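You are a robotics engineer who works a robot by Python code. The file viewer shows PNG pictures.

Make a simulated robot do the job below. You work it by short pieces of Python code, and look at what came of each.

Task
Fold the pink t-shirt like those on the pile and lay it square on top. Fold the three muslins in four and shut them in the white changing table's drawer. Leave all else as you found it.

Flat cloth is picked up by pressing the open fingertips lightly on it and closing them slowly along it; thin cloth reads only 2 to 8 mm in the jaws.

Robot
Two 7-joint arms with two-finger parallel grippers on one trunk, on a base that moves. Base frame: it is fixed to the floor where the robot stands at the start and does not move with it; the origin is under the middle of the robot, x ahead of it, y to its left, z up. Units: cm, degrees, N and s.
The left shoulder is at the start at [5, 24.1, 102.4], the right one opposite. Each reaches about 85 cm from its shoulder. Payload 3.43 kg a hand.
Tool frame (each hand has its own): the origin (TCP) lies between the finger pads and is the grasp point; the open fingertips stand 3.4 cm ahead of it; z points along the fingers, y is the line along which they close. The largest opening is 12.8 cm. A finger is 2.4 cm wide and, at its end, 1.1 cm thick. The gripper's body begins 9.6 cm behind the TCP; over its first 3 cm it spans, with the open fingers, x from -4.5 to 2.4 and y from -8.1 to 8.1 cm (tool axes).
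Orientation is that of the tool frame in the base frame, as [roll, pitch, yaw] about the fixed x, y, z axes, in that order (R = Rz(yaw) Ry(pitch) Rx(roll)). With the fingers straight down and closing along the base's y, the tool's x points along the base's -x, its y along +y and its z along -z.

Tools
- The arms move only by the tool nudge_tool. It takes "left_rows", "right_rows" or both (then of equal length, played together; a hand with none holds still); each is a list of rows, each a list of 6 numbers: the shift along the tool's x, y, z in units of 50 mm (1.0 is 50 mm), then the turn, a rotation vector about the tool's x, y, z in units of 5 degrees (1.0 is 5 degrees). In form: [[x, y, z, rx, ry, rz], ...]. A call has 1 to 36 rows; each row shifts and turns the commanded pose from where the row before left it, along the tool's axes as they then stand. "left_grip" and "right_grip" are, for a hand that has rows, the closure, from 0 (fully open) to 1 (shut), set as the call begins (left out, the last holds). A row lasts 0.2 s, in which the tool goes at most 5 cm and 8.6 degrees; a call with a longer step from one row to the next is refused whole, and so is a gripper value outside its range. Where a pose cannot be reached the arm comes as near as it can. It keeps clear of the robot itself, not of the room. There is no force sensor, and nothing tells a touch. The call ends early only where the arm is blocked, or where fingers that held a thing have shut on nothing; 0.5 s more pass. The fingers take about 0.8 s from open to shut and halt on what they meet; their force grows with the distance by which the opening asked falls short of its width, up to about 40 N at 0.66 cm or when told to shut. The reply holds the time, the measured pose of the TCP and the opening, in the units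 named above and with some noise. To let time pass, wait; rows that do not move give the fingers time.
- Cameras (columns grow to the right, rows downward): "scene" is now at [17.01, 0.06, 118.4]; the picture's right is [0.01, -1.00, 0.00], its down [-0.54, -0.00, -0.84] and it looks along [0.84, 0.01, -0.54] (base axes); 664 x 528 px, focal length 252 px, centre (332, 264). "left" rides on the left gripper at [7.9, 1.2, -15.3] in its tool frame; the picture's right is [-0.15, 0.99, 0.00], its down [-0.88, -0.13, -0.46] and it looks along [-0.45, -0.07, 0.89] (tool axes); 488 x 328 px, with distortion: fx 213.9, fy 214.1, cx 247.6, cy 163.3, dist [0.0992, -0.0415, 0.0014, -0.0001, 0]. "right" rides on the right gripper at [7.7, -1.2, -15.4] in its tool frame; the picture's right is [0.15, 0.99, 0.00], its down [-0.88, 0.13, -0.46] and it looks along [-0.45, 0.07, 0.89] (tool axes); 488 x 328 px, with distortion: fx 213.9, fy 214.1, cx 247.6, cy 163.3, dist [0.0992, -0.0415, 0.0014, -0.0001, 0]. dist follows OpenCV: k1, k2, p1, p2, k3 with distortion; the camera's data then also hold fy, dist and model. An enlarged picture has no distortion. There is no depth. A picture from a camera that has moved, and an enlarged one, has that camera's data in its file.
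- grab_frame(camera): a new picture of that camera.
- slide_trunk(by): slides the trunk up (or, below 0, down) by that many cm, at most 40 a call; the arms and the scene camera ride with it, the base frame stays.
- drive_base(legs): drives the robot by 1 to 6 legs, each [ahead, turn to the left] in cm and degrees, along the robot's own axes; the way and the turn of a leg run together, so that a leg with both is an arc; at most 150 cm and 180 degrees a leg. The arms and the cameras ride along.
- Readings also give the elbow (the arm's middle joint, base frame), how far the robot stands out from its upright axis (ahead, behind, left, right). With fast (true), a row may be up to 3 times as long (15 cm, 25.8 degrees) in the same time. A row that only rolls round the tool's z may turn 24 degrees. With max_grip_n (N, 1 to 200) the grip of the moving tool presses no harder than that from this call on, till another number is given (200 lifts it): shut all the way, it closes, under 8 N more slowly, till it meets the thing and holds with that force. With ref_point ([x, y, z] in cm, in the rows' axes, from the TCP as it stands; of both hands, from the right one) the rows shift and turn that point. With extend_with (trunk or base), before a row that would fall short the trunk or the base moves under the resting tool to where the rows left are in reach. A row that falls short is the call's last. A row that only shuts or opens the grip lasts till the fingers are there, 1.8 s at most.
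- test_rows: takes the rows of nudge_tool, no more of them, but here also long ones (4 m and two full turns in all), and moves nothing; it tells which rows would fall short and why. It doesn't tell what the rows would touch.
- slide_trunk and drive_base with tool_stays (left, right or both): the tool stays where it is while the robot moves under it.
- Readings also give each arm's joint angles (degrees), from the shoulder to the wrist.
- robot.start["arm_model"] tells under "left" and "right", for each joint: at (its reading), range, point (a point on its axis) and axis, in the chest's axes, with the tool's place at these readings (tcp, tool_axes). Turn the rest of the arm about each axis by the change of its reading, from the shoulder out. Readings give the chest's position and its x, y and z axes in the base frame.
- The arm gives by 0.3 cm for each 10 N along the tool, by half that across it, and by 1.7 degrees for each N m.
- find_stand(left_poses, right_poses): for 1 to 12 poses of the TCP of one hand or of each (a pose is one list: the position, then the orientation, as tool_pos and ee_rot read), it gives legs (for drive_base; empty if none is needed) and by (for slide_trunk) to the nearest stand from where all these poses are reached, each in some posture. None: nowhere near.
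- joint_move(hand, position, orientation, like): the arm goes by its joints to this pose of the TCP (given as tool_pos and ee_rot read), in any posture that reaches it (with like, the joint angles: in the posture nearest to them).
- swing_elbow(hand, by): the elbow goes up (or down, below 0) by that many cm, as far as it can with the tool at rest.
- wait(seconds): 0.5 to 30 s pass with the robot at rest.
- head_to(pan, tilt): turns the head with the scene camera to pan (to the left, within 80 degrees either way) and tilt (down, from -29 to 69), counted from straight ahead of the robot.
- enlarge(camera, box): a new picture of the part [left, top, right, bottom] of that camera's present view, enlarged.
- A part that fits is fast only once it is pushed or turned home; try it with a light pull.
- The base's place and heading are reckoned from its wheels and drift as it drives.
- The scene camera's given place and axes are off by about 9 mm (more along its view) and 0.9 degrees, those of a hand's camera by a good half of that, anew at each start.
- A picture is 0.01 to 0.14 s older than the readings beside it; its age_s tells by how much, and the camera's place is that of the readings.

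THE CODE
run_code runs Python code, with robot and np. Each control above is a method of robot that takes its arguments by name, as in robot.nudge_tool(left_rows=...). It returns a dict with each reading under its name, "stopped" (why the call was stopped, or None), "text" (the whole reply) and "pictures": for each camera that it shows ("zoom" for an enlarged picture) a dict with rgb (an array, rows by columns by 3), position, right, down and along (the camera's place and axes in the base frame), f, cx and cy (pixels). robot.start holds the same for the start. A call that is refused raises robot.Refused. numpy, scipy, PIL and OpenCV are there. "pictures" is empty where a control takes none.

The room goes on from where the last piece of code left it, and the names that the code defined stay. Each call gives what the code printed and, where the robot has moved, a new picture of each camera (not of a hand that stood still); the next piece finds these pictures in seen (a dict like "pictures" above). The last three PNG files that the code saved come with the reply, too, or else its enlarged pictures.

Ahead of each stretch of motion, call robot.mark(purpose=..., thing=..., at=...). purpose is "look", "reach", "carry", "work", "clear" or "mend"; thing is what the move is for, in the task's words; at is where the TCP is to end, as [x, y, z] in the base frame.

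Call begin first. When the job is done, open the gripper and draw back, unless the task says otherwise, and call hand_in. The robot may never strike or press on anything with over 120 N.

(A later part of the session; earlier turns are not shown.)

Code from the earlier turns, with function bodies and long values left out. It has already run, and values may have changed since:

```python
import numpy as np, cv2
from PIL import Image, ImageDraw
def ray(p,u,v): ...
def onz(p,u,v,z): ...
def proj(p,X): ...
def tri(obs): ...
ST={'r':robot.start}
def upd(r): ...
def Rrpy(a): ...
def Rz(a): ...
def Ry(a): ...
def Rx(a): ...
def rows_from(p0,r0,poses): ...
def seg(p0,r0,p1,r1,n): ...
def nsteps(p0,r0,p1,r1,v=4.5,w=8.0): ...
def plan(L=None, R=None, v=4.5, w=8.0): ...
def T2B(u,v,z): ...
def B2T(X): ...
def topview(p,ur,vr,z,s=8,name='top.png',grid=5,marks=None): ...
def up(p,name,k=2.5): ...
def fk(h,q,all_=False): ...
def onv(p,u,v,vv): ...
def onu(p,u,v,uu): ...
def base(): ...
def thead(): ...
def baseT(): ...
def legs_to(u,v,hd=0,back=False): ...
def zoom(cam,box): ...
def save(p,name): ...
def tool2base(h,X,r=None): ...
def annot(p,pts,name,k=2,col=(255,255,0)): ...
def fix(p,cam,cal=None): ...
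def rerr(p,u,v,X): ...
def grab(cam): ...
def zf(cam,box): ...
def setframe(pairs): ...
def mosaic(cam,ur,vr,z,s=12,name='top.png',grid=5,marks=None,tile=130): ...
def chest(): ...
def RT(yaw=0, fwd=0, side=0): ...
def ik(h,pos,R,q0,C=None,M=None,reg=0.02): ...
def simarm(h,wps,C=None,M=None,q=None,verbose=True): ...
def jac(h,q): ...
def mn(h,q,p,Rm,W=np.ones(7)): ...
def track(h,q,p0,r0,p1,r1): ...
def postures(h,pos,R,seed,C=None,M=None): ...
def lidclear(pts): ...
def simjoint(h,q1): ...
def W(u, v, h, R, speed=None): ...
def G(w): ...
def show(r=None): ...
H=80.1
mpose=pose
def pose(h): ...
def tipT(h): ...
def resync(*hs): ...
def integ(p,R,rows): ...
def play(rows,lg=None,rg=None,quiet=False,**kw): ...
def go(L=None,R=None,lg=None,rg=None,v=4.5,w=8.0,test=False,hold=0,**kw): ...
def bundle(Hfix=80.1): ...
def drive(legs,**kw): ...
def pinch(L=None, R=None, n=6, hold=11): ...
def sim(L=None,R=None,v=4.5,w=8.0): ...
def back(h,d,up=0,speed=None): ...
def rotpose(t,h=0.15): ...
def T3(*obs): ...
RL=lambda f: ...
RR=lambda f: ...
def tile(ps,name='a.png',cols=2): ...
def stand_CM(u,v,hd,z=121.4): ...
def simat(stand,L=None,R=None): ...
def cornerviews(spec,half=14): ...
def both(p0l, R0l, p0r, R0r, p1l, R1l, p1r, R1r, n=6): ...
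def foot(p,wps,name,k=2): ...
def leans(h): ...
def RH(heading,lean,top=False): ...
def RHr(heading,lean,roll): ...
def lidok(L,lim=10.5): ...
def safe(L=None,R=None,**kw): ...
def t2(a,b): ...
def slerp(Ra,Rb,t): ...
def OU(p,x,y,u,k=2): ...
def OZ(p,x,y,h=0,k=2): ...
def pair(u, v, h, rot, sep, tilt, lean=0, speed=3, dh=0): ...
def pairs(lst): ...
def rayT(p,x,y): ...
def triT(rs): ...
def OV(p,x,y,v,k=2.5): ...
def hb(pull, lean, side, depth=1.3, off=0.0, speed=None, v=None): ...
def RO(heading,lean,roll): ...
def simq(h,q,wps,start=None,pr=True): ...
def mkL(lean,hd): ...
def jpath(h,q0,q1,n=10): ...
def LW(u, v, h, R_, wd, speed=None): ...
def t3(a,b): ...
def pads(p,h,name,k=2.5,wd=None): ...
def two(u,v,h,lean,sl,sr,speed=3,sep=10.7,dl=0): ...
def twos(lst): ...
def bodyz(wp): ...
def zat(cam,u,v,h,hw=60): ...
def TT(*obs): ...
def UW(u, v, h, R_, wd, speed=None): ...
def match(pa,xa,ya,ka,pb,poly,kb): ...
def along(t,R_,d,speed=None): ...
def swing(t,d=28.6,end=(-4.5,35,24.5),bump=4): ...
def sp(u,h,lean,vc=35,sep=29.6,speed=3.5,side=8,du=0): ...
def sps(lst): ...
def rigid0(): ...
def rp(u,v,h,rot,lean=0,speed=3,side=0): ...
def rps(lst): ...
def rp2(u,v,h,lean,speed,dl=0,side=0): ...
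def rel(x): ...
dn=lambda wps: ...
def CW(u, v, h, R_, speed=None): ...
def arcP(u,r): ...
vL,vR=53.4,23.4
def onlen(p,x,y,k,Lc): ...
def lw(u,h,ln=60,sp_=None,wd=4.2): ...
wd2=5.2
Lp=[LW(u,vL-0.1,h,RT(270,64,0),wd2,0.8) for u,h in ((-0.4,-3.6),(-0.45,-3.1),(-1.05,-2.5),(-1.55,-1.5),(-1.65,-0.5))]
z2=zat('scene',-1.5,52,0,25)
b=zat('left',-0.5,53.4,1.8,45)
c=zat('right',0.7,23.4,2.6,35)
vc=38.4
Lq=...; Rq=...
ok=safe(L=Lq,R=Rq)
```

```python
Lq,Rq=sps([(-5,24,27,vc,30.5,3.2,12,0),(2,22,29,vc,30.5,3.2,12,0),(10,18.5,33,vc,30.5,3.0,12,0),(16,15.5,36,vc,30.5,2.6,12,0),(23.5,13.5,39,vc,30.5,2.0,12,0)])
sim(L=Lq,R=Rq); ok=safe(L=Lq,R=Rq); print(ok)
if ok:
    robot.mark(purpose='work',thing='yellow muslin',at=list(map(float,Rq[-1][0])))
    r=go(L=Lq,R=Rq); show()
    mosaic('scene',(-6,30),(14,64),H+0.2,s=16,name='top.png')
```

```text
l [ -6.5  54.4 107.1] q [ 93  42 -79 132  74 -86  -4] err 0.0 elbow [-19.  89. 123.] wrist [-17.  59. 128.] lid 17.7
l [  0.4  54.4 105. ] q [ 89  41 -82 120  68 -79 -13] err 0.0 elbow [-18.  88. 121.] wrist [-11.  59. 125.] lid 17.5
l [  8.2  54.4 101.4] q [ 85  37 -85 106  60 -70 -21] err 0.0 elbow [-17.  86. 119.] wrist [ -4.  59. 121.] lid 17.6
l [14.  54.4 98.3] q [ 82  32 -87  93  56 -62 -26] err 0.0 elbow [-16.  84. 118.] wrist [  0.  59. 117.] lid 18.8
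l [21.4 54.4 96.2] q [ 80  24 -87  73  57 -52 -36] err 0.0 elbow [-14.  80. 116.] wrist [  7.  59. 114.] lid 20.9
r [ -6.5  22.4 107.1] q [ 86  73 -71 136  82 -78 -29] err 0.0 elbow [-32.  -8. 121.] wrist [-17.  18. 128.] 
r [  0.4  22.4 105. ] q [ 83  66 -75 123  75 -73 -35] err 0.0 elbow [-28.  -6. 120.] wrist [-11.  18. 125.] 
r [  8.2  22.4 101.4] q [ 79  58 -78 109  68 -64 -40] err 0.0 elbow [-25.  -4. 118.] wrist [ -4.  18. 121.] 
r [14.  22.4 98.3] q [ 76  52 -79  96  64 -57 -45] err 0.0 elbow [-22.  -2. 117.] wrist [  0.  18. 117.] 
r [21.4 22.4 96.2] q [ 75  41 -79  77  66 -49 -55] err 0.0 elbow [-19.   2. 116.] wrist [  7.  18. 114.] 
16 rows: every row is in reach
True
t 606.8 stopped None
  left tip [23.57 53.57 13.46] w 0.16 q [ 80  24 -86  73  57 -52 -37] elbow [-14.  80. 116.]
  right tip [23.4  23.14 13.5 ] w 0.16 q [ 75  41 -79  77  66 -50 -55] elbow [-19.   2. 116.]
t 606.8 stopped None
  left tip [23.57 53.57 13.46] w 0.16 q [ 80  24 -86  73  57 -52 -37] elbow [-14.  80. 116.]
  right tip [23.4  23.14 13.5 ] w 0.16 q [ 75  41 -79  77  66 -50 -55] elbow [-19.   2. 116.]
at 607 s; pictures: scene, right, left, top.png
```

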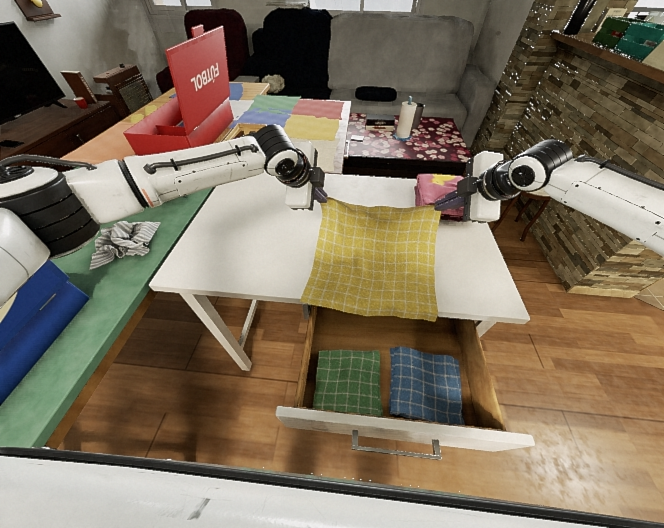

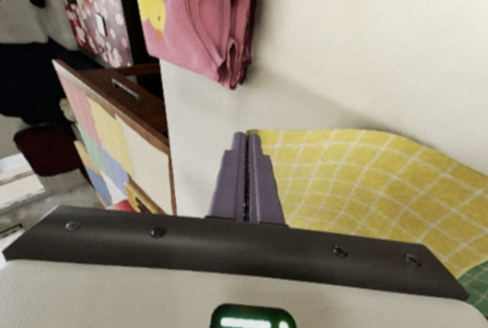

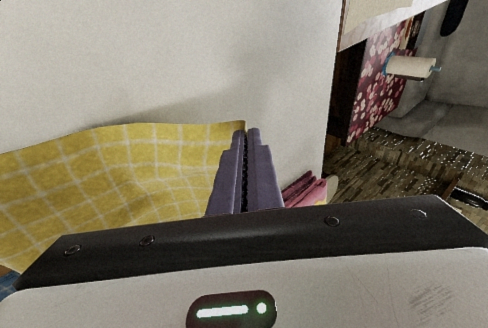

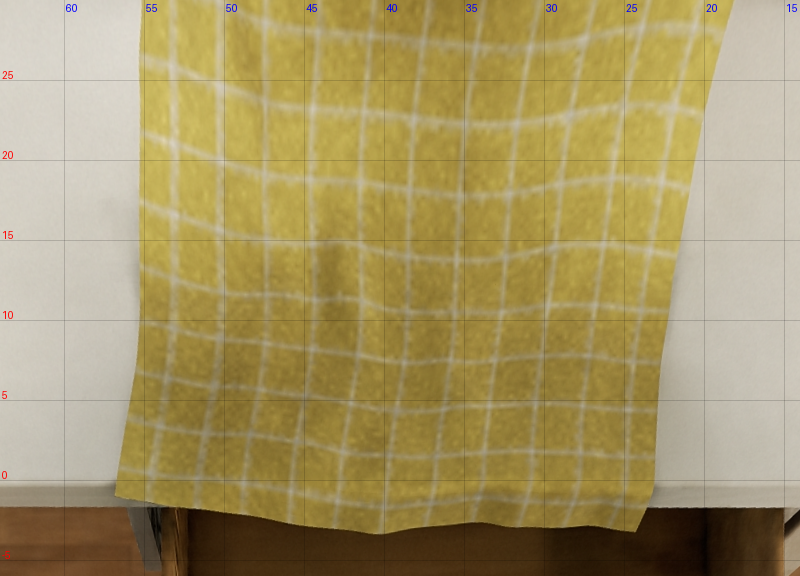

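```python
Lq,Rq=sps([(26.8,13.5,42,vc,30.5,1.4,12,-0.9)])
ok=safe(L=Lq,R=Rq); print(ok)
if ok:
    robot.mark(purpose='work',thing='yellow muslin',at=list(map(float,Rq[-1][0])))
    r=go(L=Lq,R=Rq); show()
    mosaic('scene',(-6,30),(14,64),H+0.2,s=16,name='top.png')
```

```text
3 rows: every row is in reach
True
t 608.5 stopped None
  left tip [25.93 53.61 13.45] w 0.16 q [ 79  22 -86  68  55 -48 -39] elbow [-14.  79. 116.]
  right tip [27.57 23.17 13.51] w 0.16 q [ 75  36 -78  66  67 -45 -61] elbow [-17.   5. 115.]
t 608.5 stopped None
  left tip [25.93 53.61 13.45] w 0.16 q [ 79  22 -86  68  55 -48 -39] elbow [-14.  79. 116.]
  right tip [27.57 23.17 13.51] w 0.16 q [ 75  36 -78  66  67 -45 -61] elbow [-17.   5. 115.]
at 609 s; pictures: scene, right, left, top.png
```

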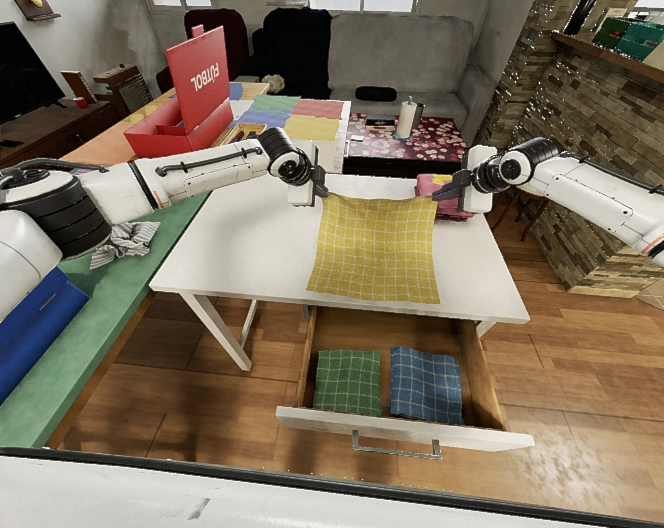

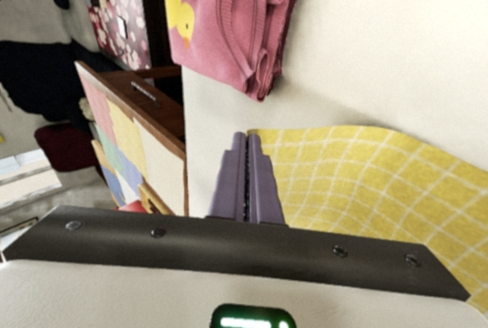

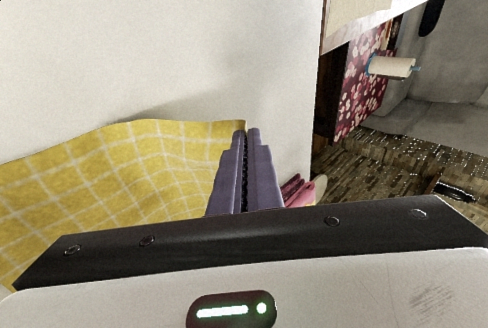

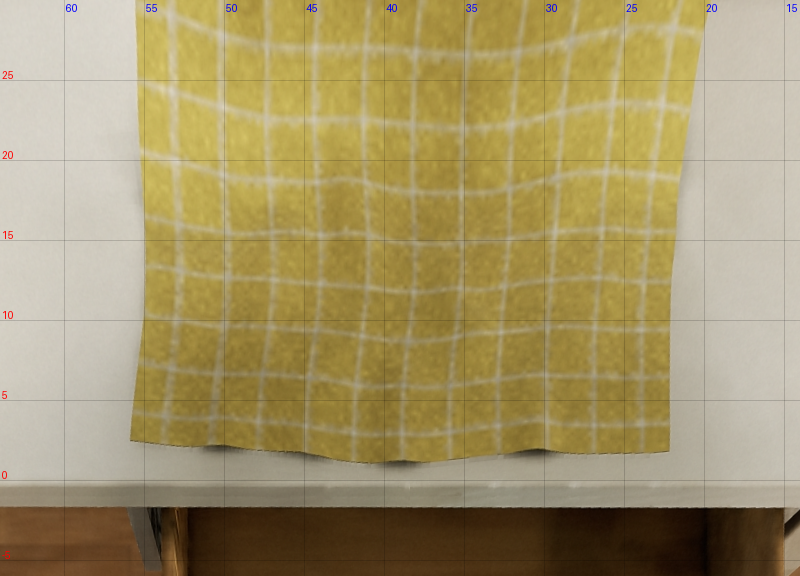

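```python
Lq,Rq=sps([(20,13.8,40,38.6,30.5,3.0,12,0),(13.5,11.8,40,38.8,30.4,3.0,11,0),(8.5,7.5,41,39.0,30.3,2.4,9,0.2),(5.8,3.4,42,39.05,30.2,1.4,8,0.3)])
sim(L=Lq,R=Rq); ok=safe(L=Lq,R=Rq); print(ok)
if ok:
    robot.mark(purpose='work',thing='yellow muslin',at=list(map(float,Rq[-1][0])))
    r=go(L=Lq,R=Rq); show()
    mosaic('scene',(-6,26),(14,64),H+0.2,s=16,name='top.png')
    b=zat('left',5,54,1,90); c=zat('right',5,24,1,90); up(b,'b.png',2); up(c,'c.png',2)
```

```text
l [17.9 54.6 96.4] q [ 79  30 -87  85  51 -55 -29] err 0.0 elbow [-16.  83. 116.] wrist [  3.  59. 114.] lid 21.2
l [11.4 54.6 94.5] q [ 76  35 -89 101  42 -61 -17] err 0.0 elbow [-17.  86. 115.] wrist [ -4.  59. 112.] lid 18.1
l [ 6.5 54.7 90.1] q [ 70  37 -92 110  30 -65  -7] err 0.0 elbow [-19.  86. 112.] wrist [ -9.  58. 108.] lid 17.1
l [ 3.8 54.6 86. ] q [ 64  36 -95 111  20 -66  -2] err 0.0 elbow [-20.  86. 110.] wrist [-12.  58. 103.] lid 17.3
r [17.9 22.6 96.4] q [ 73  47 -79  88  60 -51 -47] err 0.0 elbow [-21.  -0. 115.] wrist [  3.  18. 114.] 
r [11.4 23.  94.5] q [ 69  55 -80 105  50 -53 -35] err 0.0 elbow [-24.  -3. 115.] wrist [ -4.  18. 112.] 
r [ 6.1 23.3 90.1] q [ 61  58 -82 115  35 -54 -22] err 0.0 elbow [-27.  -4. 113.] wrist [ -9.  20. 108.] 
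r [ 3.2 23.5 86. ] q [ 54  59 -84 117  22 -53 -15] err 0.0 elbow [-28.  -4. 111.] wrist [-12.  20. 103.] 
13 rows: every row is in reach
True
t 612.7 stopped None
  left tip [ 6.11 54.12  3.41] w 0.16 q [ 64  37 -95 111  21 -66  -1] elbow [-20.  86. 110.]
  right tip [ 5.38 23.96  3.39] w 0.16 q [ 55  59 -85 117  22 -53 -14] elbow [-28.  -4. 111.]
t 612.7 stopped None
  left tip [ 6.11 54.12  3.41] w 0.16 q [ 64  37 -95 111  21 -66  -1] elbow [-20.  86. 110.]
  right tip [ 5.38 23.96  3.39] w 0.16 q [ 55  59 -85 117  22 -53 -14] elbow [-28.  -4. 111.]
at 613 s; pictures: scene, right, left, top.png, b.png, c.png
```

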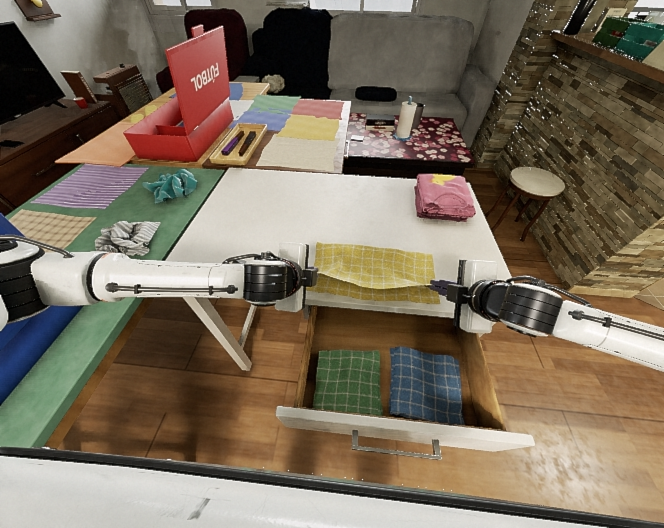

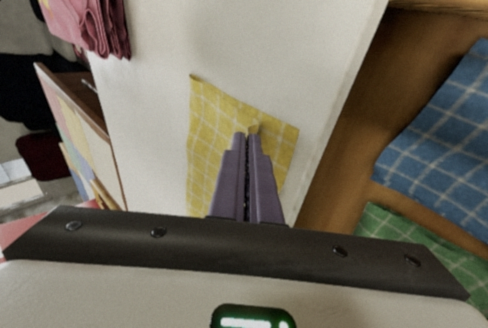

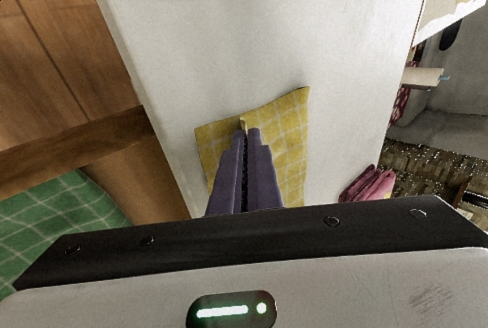

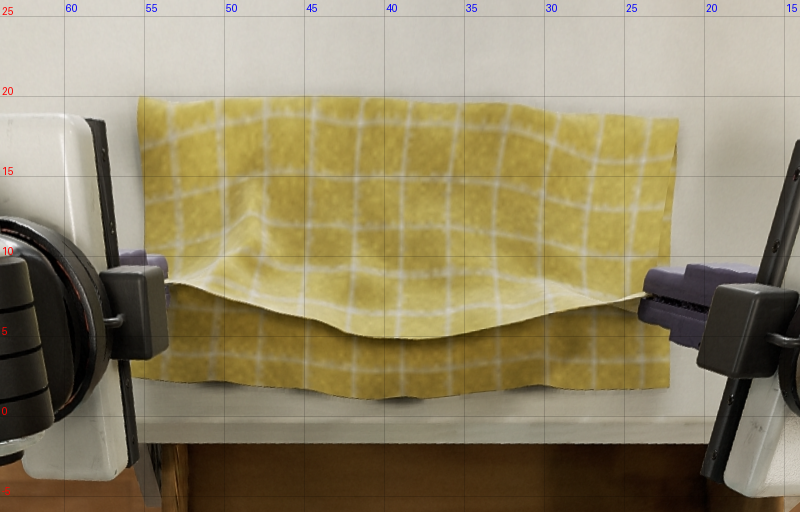

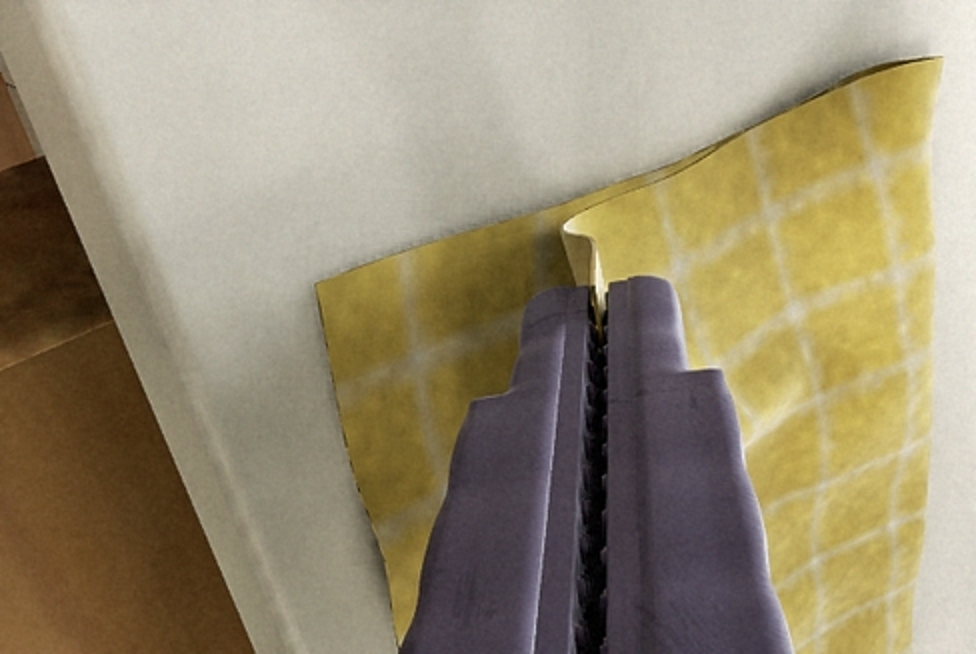

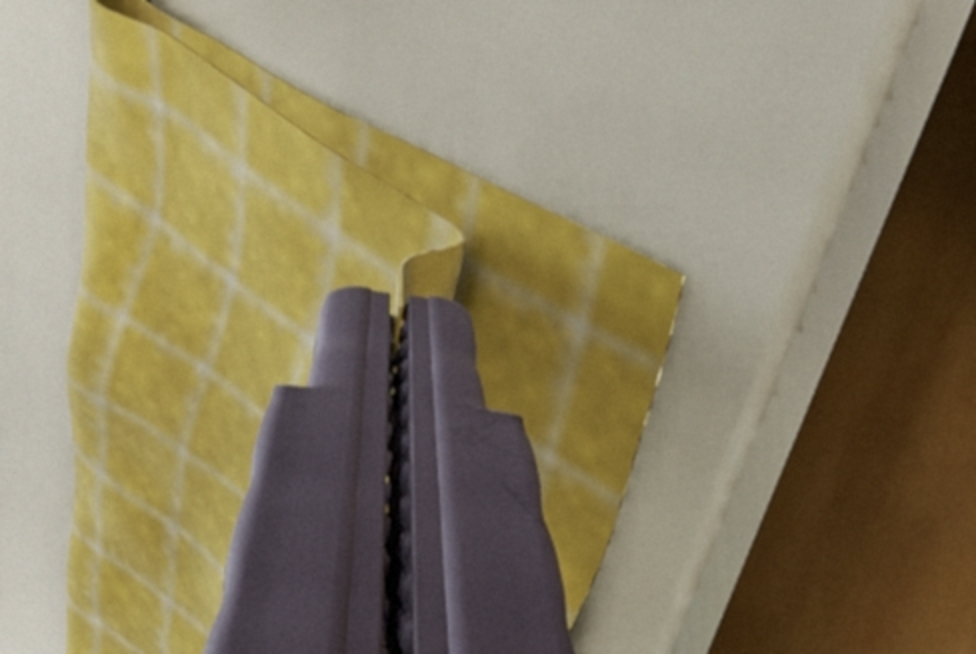

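```python
Lq,Rq=sps([(4.15,1.6,42,39.05,30.2,1.0,5,0.45)])
robot.mark(purpose='work',thing='yellow muslin',at=list(map(float,Rq[-1][0])))
r=go(L=Lq,R=Rq)
robot.mark(purpose='clear',thing='yellow muslin',at=list(map(float,back('right',4.5)[0])))
r=play({'left':[[0.]*6]*2,'right':[[0.]*6]*2},G(1.7),G(1.7))
Lq=[back('left',2.5,-0.6,1.2),back('left',5,0,2)]; Rq=[back('right',2.5,-0.6,1.2),back('right',5,0,2)]
r=go(L=Lq,R=Rq); show()
mosaic('scene',(-6,26),(14,64),H+0.2,s=16,name='top.png')
b=zat('left',5,54,0,90); c=zat('right',5,24,0,90); up(b,'b.png',2); up(c,'c.png',2)
```

```text
t 613.8 stopped None
  left tip [ 4.63 54.18  1.65] w 0.16 q [ 62  34 -96 111  17 -70   1] elbow [-20.  85. 109.]
  right tip [ 3.62 23.95  1.64] w 0.16 q [ 52  57 -86 119  16 -58 -10] elbow [-28.  -4. 110.]
t 614.7 stopped None
  left tip [ 4.63 54.18  1.65] w 1.68 q [ 62  34 -96 111  17 -70   1] elbow [-20.  85. 109.]
  right tip [ 3.61 23.94  1.65] w 1.64 q [ 52  57 -86 119  16 -58 -10] elbow [-28.  -4. 110.]
t 616.2 stopped None
  left tip [ 1.3  54.62  5.39] w 1.68 q [ 64  38 -96 122  19 -78   3] elbow [-20.  87. 110.]
  right tip [ 0.3 23.4  5.4] w 1.64 q [ 52  63 -84 129  18 -63 -10] elbow [-30.  -6. 112.]
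t 616.2 stopped None
  left tip [ 1.3  54.62  5.39] w 1.68 q [ 64  38 -96 122  19 -78   3] elbow [-20.  87. 110.]
  right tip [ 0.3 23.4  5.4] w 1.64 q [ 52  63 -84 129  18 -63 -10] elbow [-30.  -6. 112.]
at 616 s; pictures: scene, right, left, top.png, b.png, c.png
```

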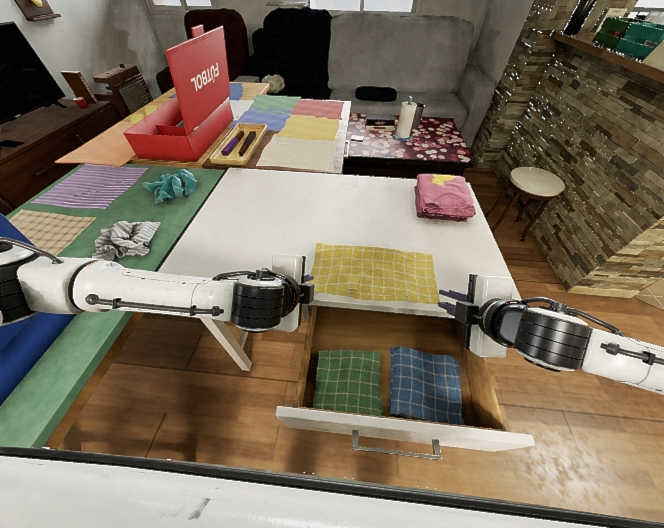

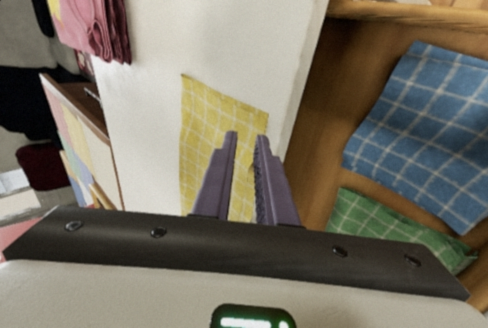

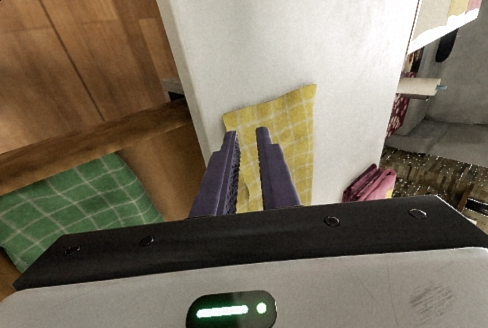

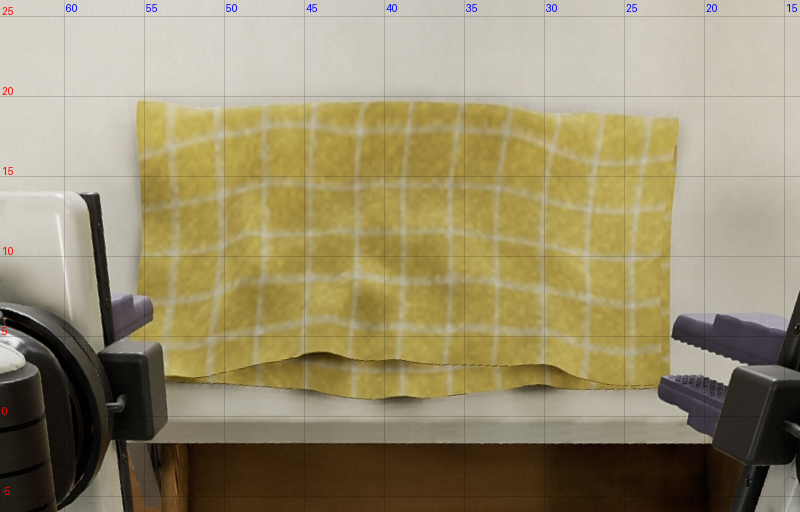

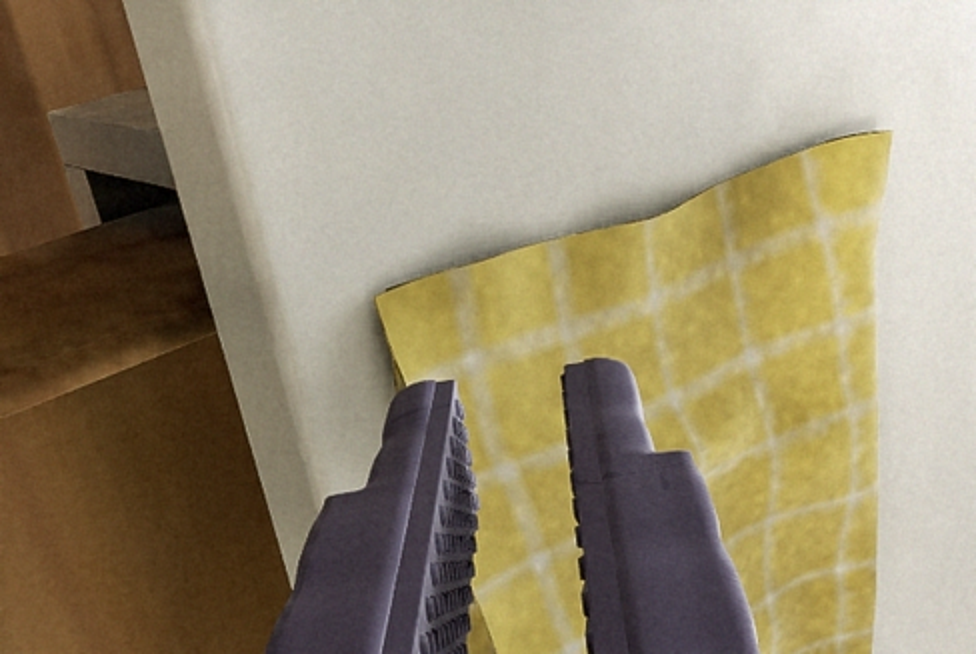

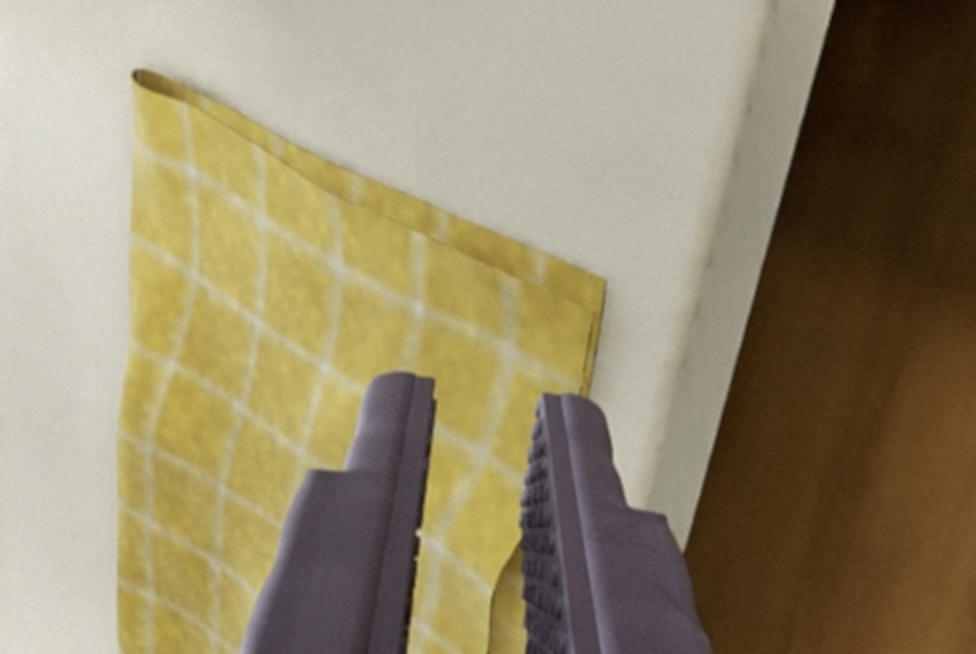

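```python
print('left fold corner',OZ(b,891,130,0.5,2),'left hem corner',OZ(b,376,296,0.3,2))
print('right fold corner',OZ(c,133,73,0.6,2),'right hem lower',OZ(c,606,279,0.15,2),'top',OZ(c,598,312,0.3,2))
print('mid fold',OZ(b,876,480,0.8,2),OZ(c,118,560,0.8,2))
vm=38.85; uR,uL=16.3,5.2
RA=[W(9.5,28.5,7.5,RT(130,22,2),4),W(uR-0.3,vm-1.5,4.5,RT(175,8,0),3.5),W(uR,vm,2.2,RT(180,7,0),1.6)]
LA=[W(1.5,49,7,RT(310,30,-2),4),W(4.3,vm+1.8,4.5,RT(355,20,0),3.5),W(uL,vm,2.2,RT(360,19,0),1.6)]
sim(L=LA,R=RA); print(safe(L=LA,R=RA))
```

```text
left fold corner [19.7 54.4] left hem corner [ 2.1 55.7]
right fold corner [17.9 21.6] right hem lower [ 2.  21.9] top [ 1.9 22.6]
mid fold [19.  43.7] [19.  37.7]
l [-0.2 49.1 90. ] q [ 60  22 -79 110  34 -92  30] err 0.0 elbow [-17.  79. 107.] wrist [-12.  50. 110.] lid 18.3
l [ 3.1 40.6 87.8] q [ 55   0 -67  81  32 -95  61] err 0.0 elbow [-17.  68. 104.] wrist [ -5.  41. 110.] lid 26.4
l [ 4.1 38.8 85.5] q [ 55  -4 -67  72  31 -91  64] err 0.0 elbow [-17.  65. 104.] wrist [ -4.  39. 108.] lid 35.8
r [ 8.2 28.4 90.8] q [ 77  39 -88  97  61 -72 -69] err 0.0 elbow [-18.   3. 116.] wrist [ -1.  28. 113.] 
r [15.5 37.3 88. ] q [  80    5  -90   43   79  -76 -136] err 0.0 elbow [-12.  21. 116.] wrist [ 12.  37. 111.] 
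r [15.9 38.8 85.7] q [  78   -2  -90   31   79  -74 -145] err 0.0 elbow [-13.  24. 115.] wrist [ 13.  39. 109.] 
14 rows: every row is in reach
True
at 616 s; pictures: scene
```

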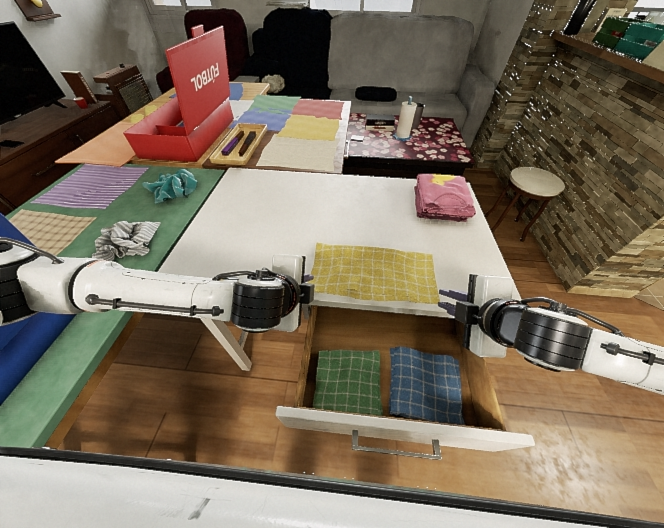

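```python
vR_,vL_=38.45,38.9
RA=[W(9.5,28.5,7.5,RT(130,22,2),4),W(uR-0.3,vR_-1.5,4.5,RT(173,8,0),3.5),W(uR,vR_,2.2,RT(178,7,0),1.6)]
LA=[W(1.5,49,7,RT(310,30,-2),4),W(4.3,vL_+1.8,4.5,RT(353,20,0),3.5),W(uL,vL_,2.2,RT(358,19,0),1.6)]
ok=safe(L=LA,R=RA)
if ok:
    robot.mark(purpose='reach',thing='yellow muslin',at=list(map(float,RA[-1][0])))
    r=go(L=LA,R=RA,lg=G(7.6),rg=G(7.6)); show()
    b=zat('left',5,39,0.3,130); c=zat('right',16,38.5,0.5,130); 
    def footT(p,hand,name,k=2,hh=0.3):
        I=pads(p,hand,None,k); d=ImageDraw.Draw(I); P_,R_=mpose(hand); w=ST['r'][hand+'_gripper_width']
        for s in (-1,1):
            pts=[P_+R_.apply([x,s*y,3.4]) for x,y in ((-1.2,w/2),(1.2,w/2),(1.2,w/2+1.1),(-1.2,w/2+1.1),(-1.2,w/2))]
            pts=[np.array([q[0],q[1],H+hh]) for q in pts]
            d.line([tuple(q) for q in proj(p,pts)*k],fill=(0,0,255),width=2)
        I.save(name)
    footT(b,'left','b.png'); footT(c,'right','c.png')
```

```text
14 rows: every row is in reach
t 619.5 stopped None
  left tip [ 5.11 38.9   2.3 ] w 7.64 q [ 55  -4 -67  73  32 -91  62] elbow [-17.  66. 104.]
  right tip [16.12 38.39  2.27] w 7.6 q [  77    0  -89   34   78  -74 -143] elbow [-13.  23. 115.]
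t 619.5 stopped None
  left tip [ 5.11 38.9   2.3 ] w 7.64 q [ 55  -4 -67  73  32 -91  62] elbow [-17.  66. 104.]
  right tip [16.12 38.39  2.27] w 7.6 q [  77    0  -89   34   78  -74 -143] elbow [-13.  23. 115.]
at 619 s; pictures: scene, right, left, b.png, c.png
```

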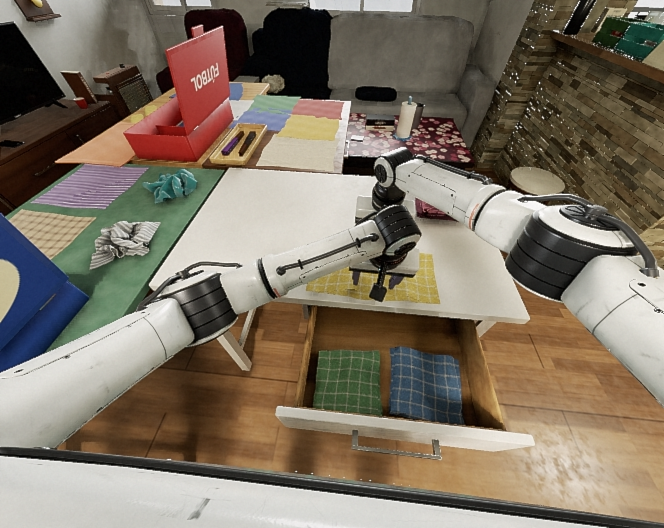

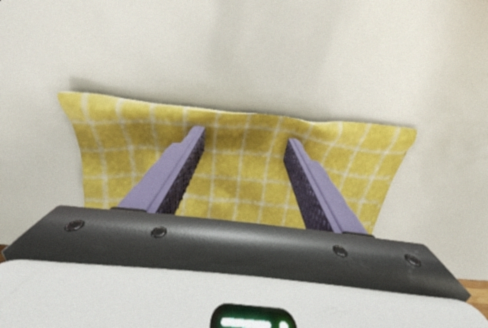

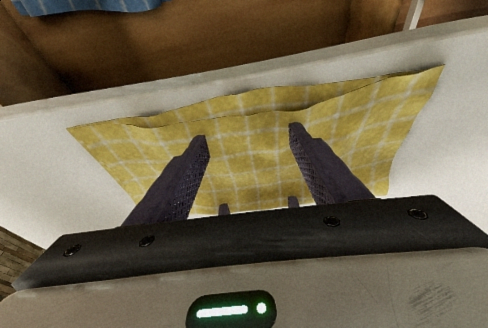

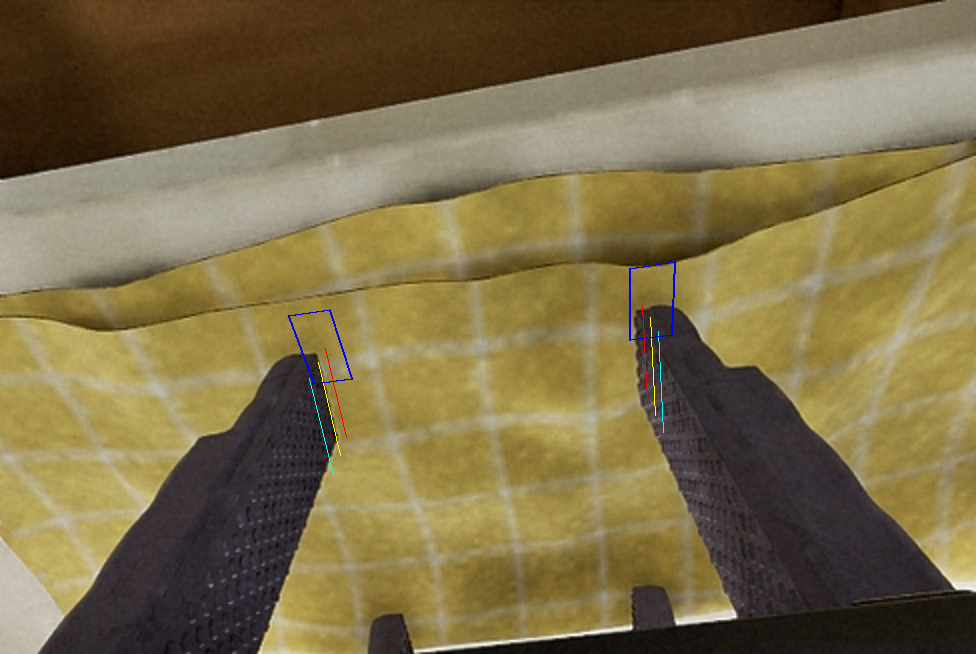

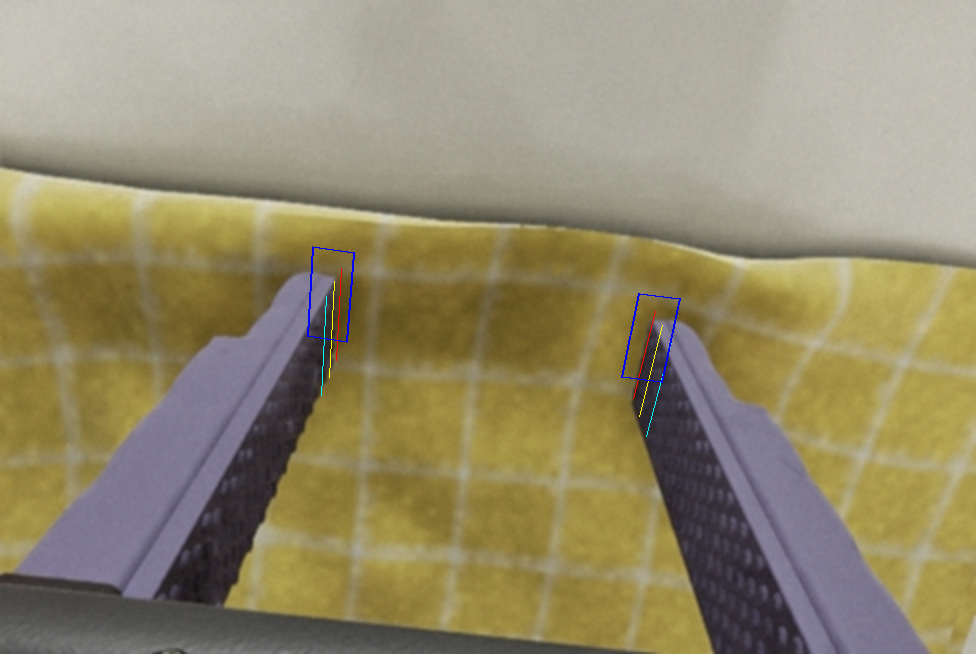

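```python
uR,uL=16.75,5.7
RB=[W(uR,vR_,1.0,RT(178,7,0),0.9),W(uR,vR_,0.15,RT(178,7,0),0.5)]
LB=[W(uL,vL_,1.2,RT(358,19,0),0.9),W(uL,vL_,0.39,RT(358,19,0),0.5)]
ok=safe(L=LB,R=RB)
if ok:
    robot.mark(purpose='reach',thing='yellow muslin',at=list(map(float,RB[-1][0])))
    r=go(L=LB,R=RB)
    r=pinch(True,True,n=15,hold=10); show()
    b=zat('left',5,39,0.3,110); c=zat('right',16,38.5,0.5,110); up(b,'b.png',2); up(c,'c.png',2)
```

```text
4 rows: every row is in reach
t 620.6 stopped None
  left tip [ 5.61 38.87  0.5 ] w 7.64 q [ 54  -4 -67  70  31 -88  61] elbow [-18.  65. 104.]
  right tip [16.6  38.4   0.23] w 7.6 q [  76   -4  -89   25   78  -72 -147] elbow [-13.  25. 114.]
t 627.6 stopped None
  left tip [ 5.63 38.94  0.53] w 0.2 q [ 54  -4 -67  70  30 -88  61] elbow [-18.  65. 104.]
  right tip [16.63 38.41  0.28] w 0.16 q [  76   -4  -88   24   78  -72 -147] elbow [-13.  26. 114.]
t 627.6 stopped None
  left tip [ 5.63 38.94  0.53] w 0.2 q [ 54  -4 -67  70  30 -88  61] elbow [-18.  65. 104.]
  right tip [16.63 38.41  0.28] w 0.16 q [  76   -4  -88   24   78  -72 -147] elbow [-13.  26. 114.]
at 628 s; pictures: scene, right, left, b.png, c.png
```

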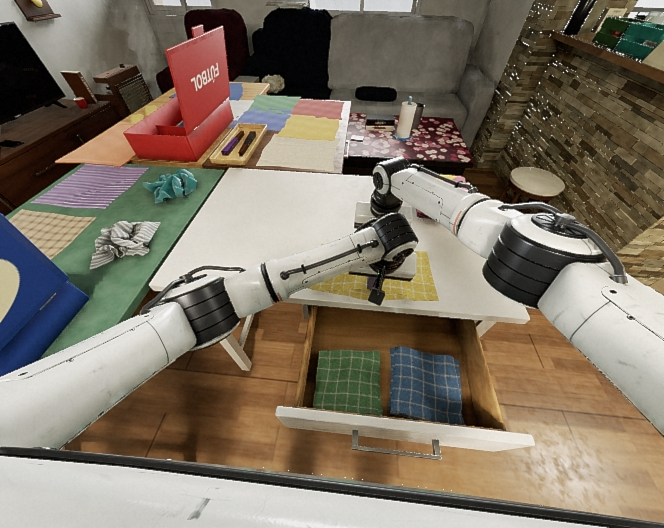

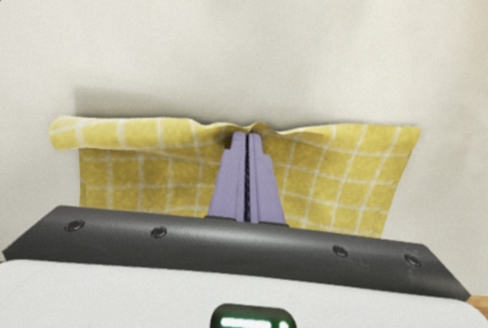

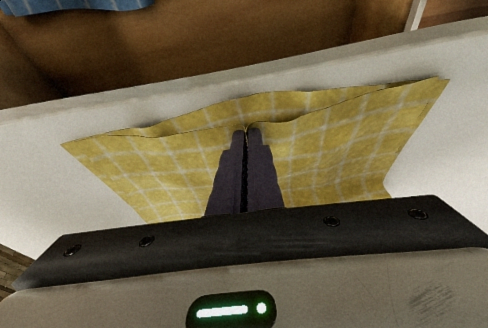

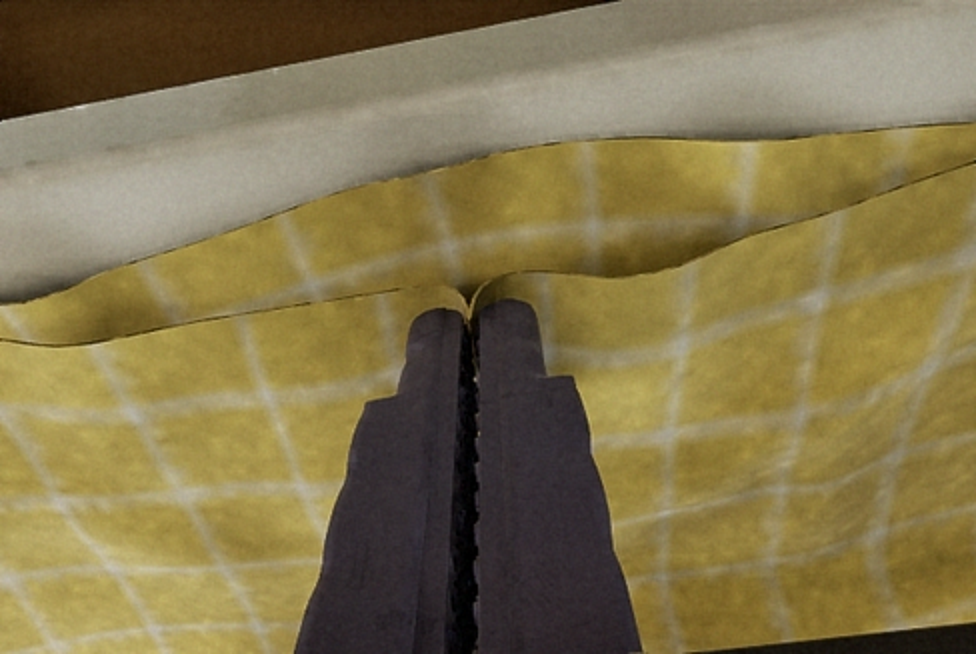

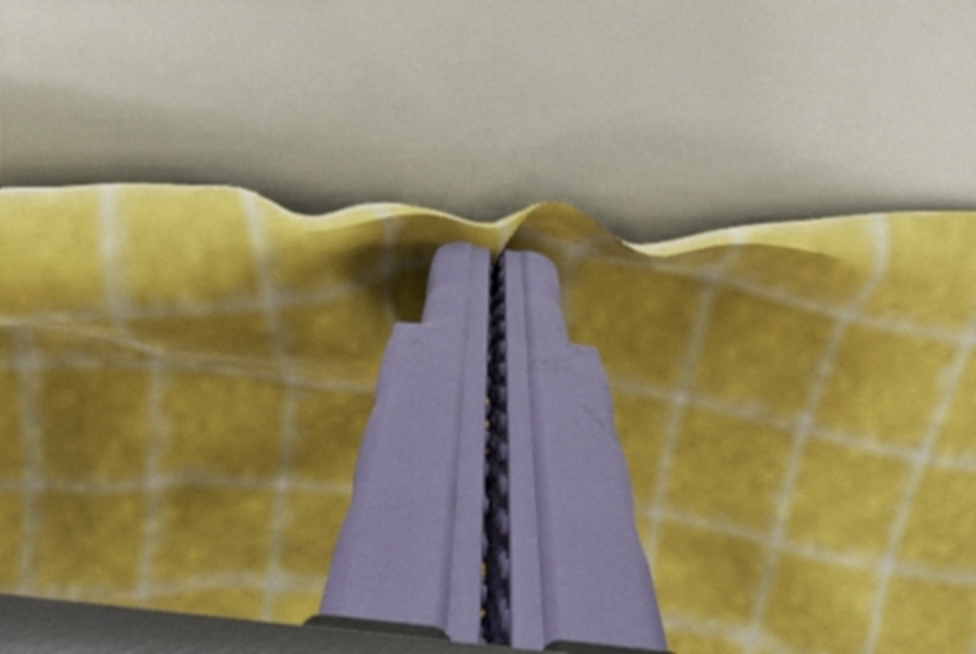

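```python
c=zf('right',[20,80,260,240]); up(c,'c.png',2.2)
b=zf('left',[240,50,480,210]); up(b,'b.png',2.2)
a=zat('scene',10,42,0,70); up(a,'a.png',1.5)
```

```text
at 628 s; pictures: c.png, b.png, a.png
```

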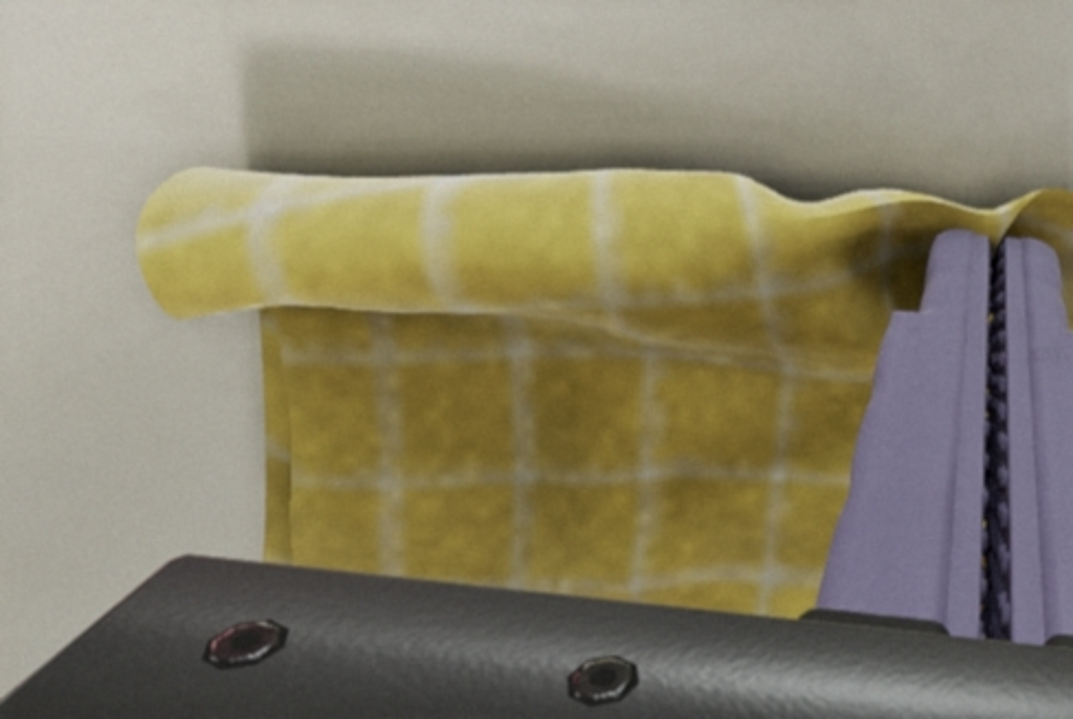

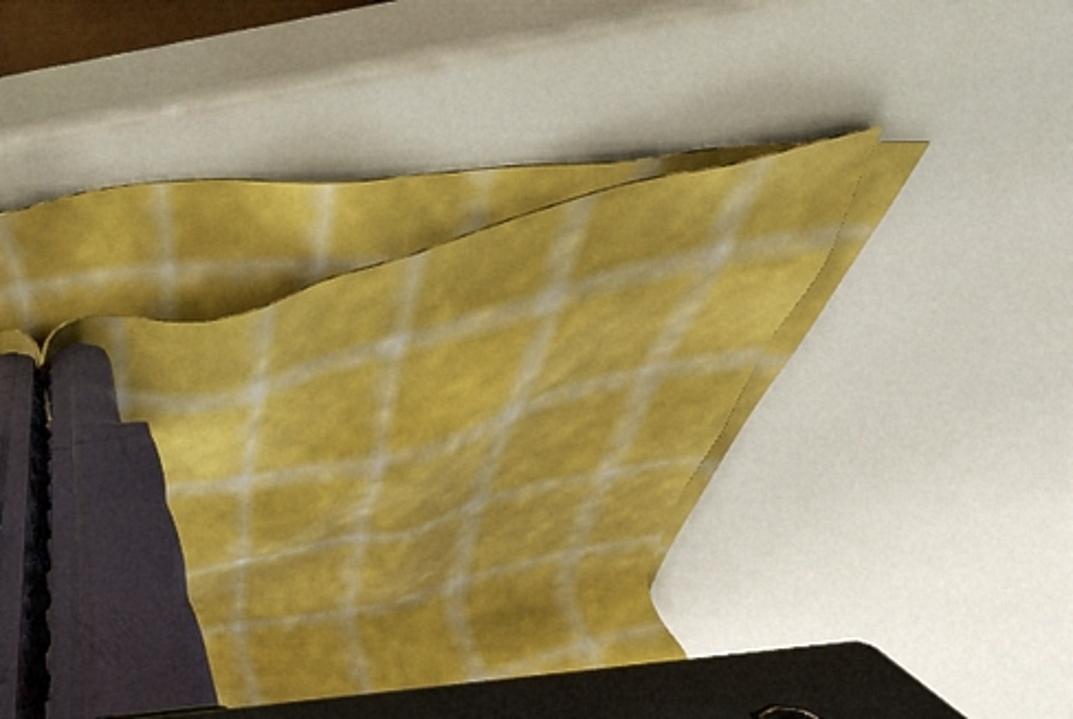

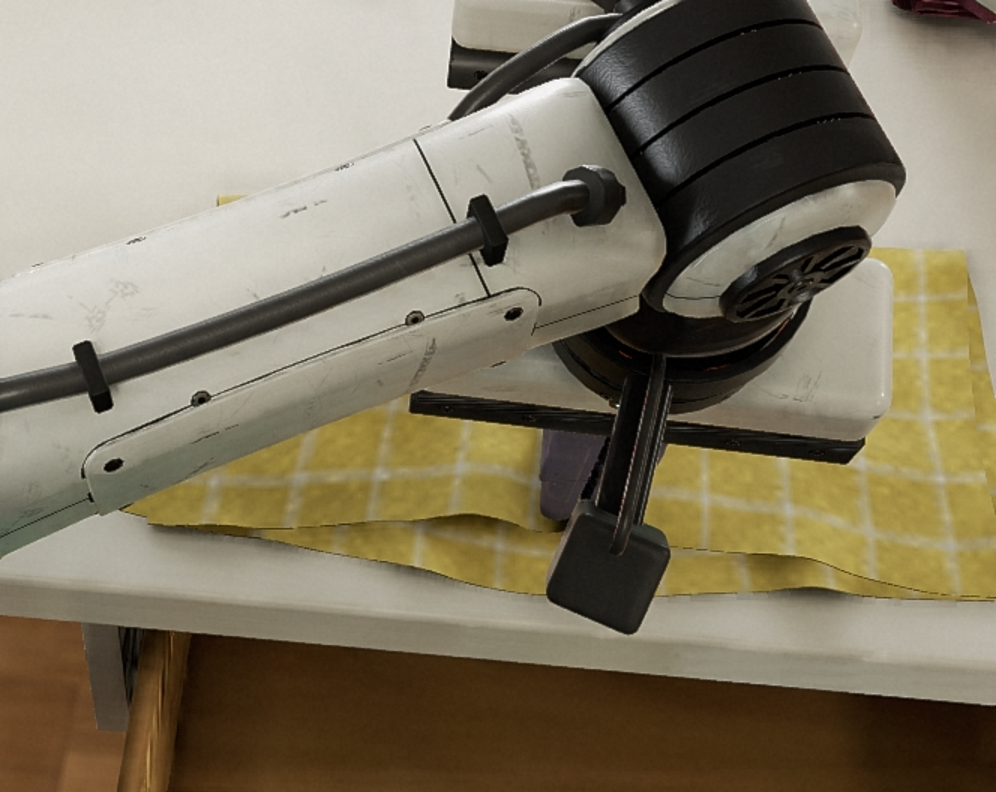

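```python
robot.mark(purpose='mend',thing='yellow muslin',at=list(map(float,pose('right')[0])))
r=play({'left':[[0.]*6]*4,'right':[[0.]*6]*4},G(7.6),G(7.6),max_grip_n=200); show()
b=zf('left',[40,40,480,240]); c=zf('right',[30,60,450,240]); up(b,'b.png',2.2); up(c,'c.png',2.2)
```

```text
t 629.4 stopped None
  left tip [ 5.62 38.93  0.52] w 7.56 q [ 54  -4 -68  70  30 -88  61] elbow [-18.  65. 104.]
  right tip [16.6  38.45  0.23] w 7.56 q [  75   -4  -88   25   78  -72 -147] elbow [-13.  26. 114.]
t 629.4 stopped None
  left tip [ 5.62 38.93  0.52] w 7.56 q [ 54  -4 -68  70  30 -88  61] elbow [-18.  65. 104.]
  right tip [16.6  38.45  0.23] w 7.56 q [  75   -4  -88   25   78  -72 -147] elbow [-13.  26. 114.]
at 629 s; pictures: scene, right, left, b.png, c.png
```

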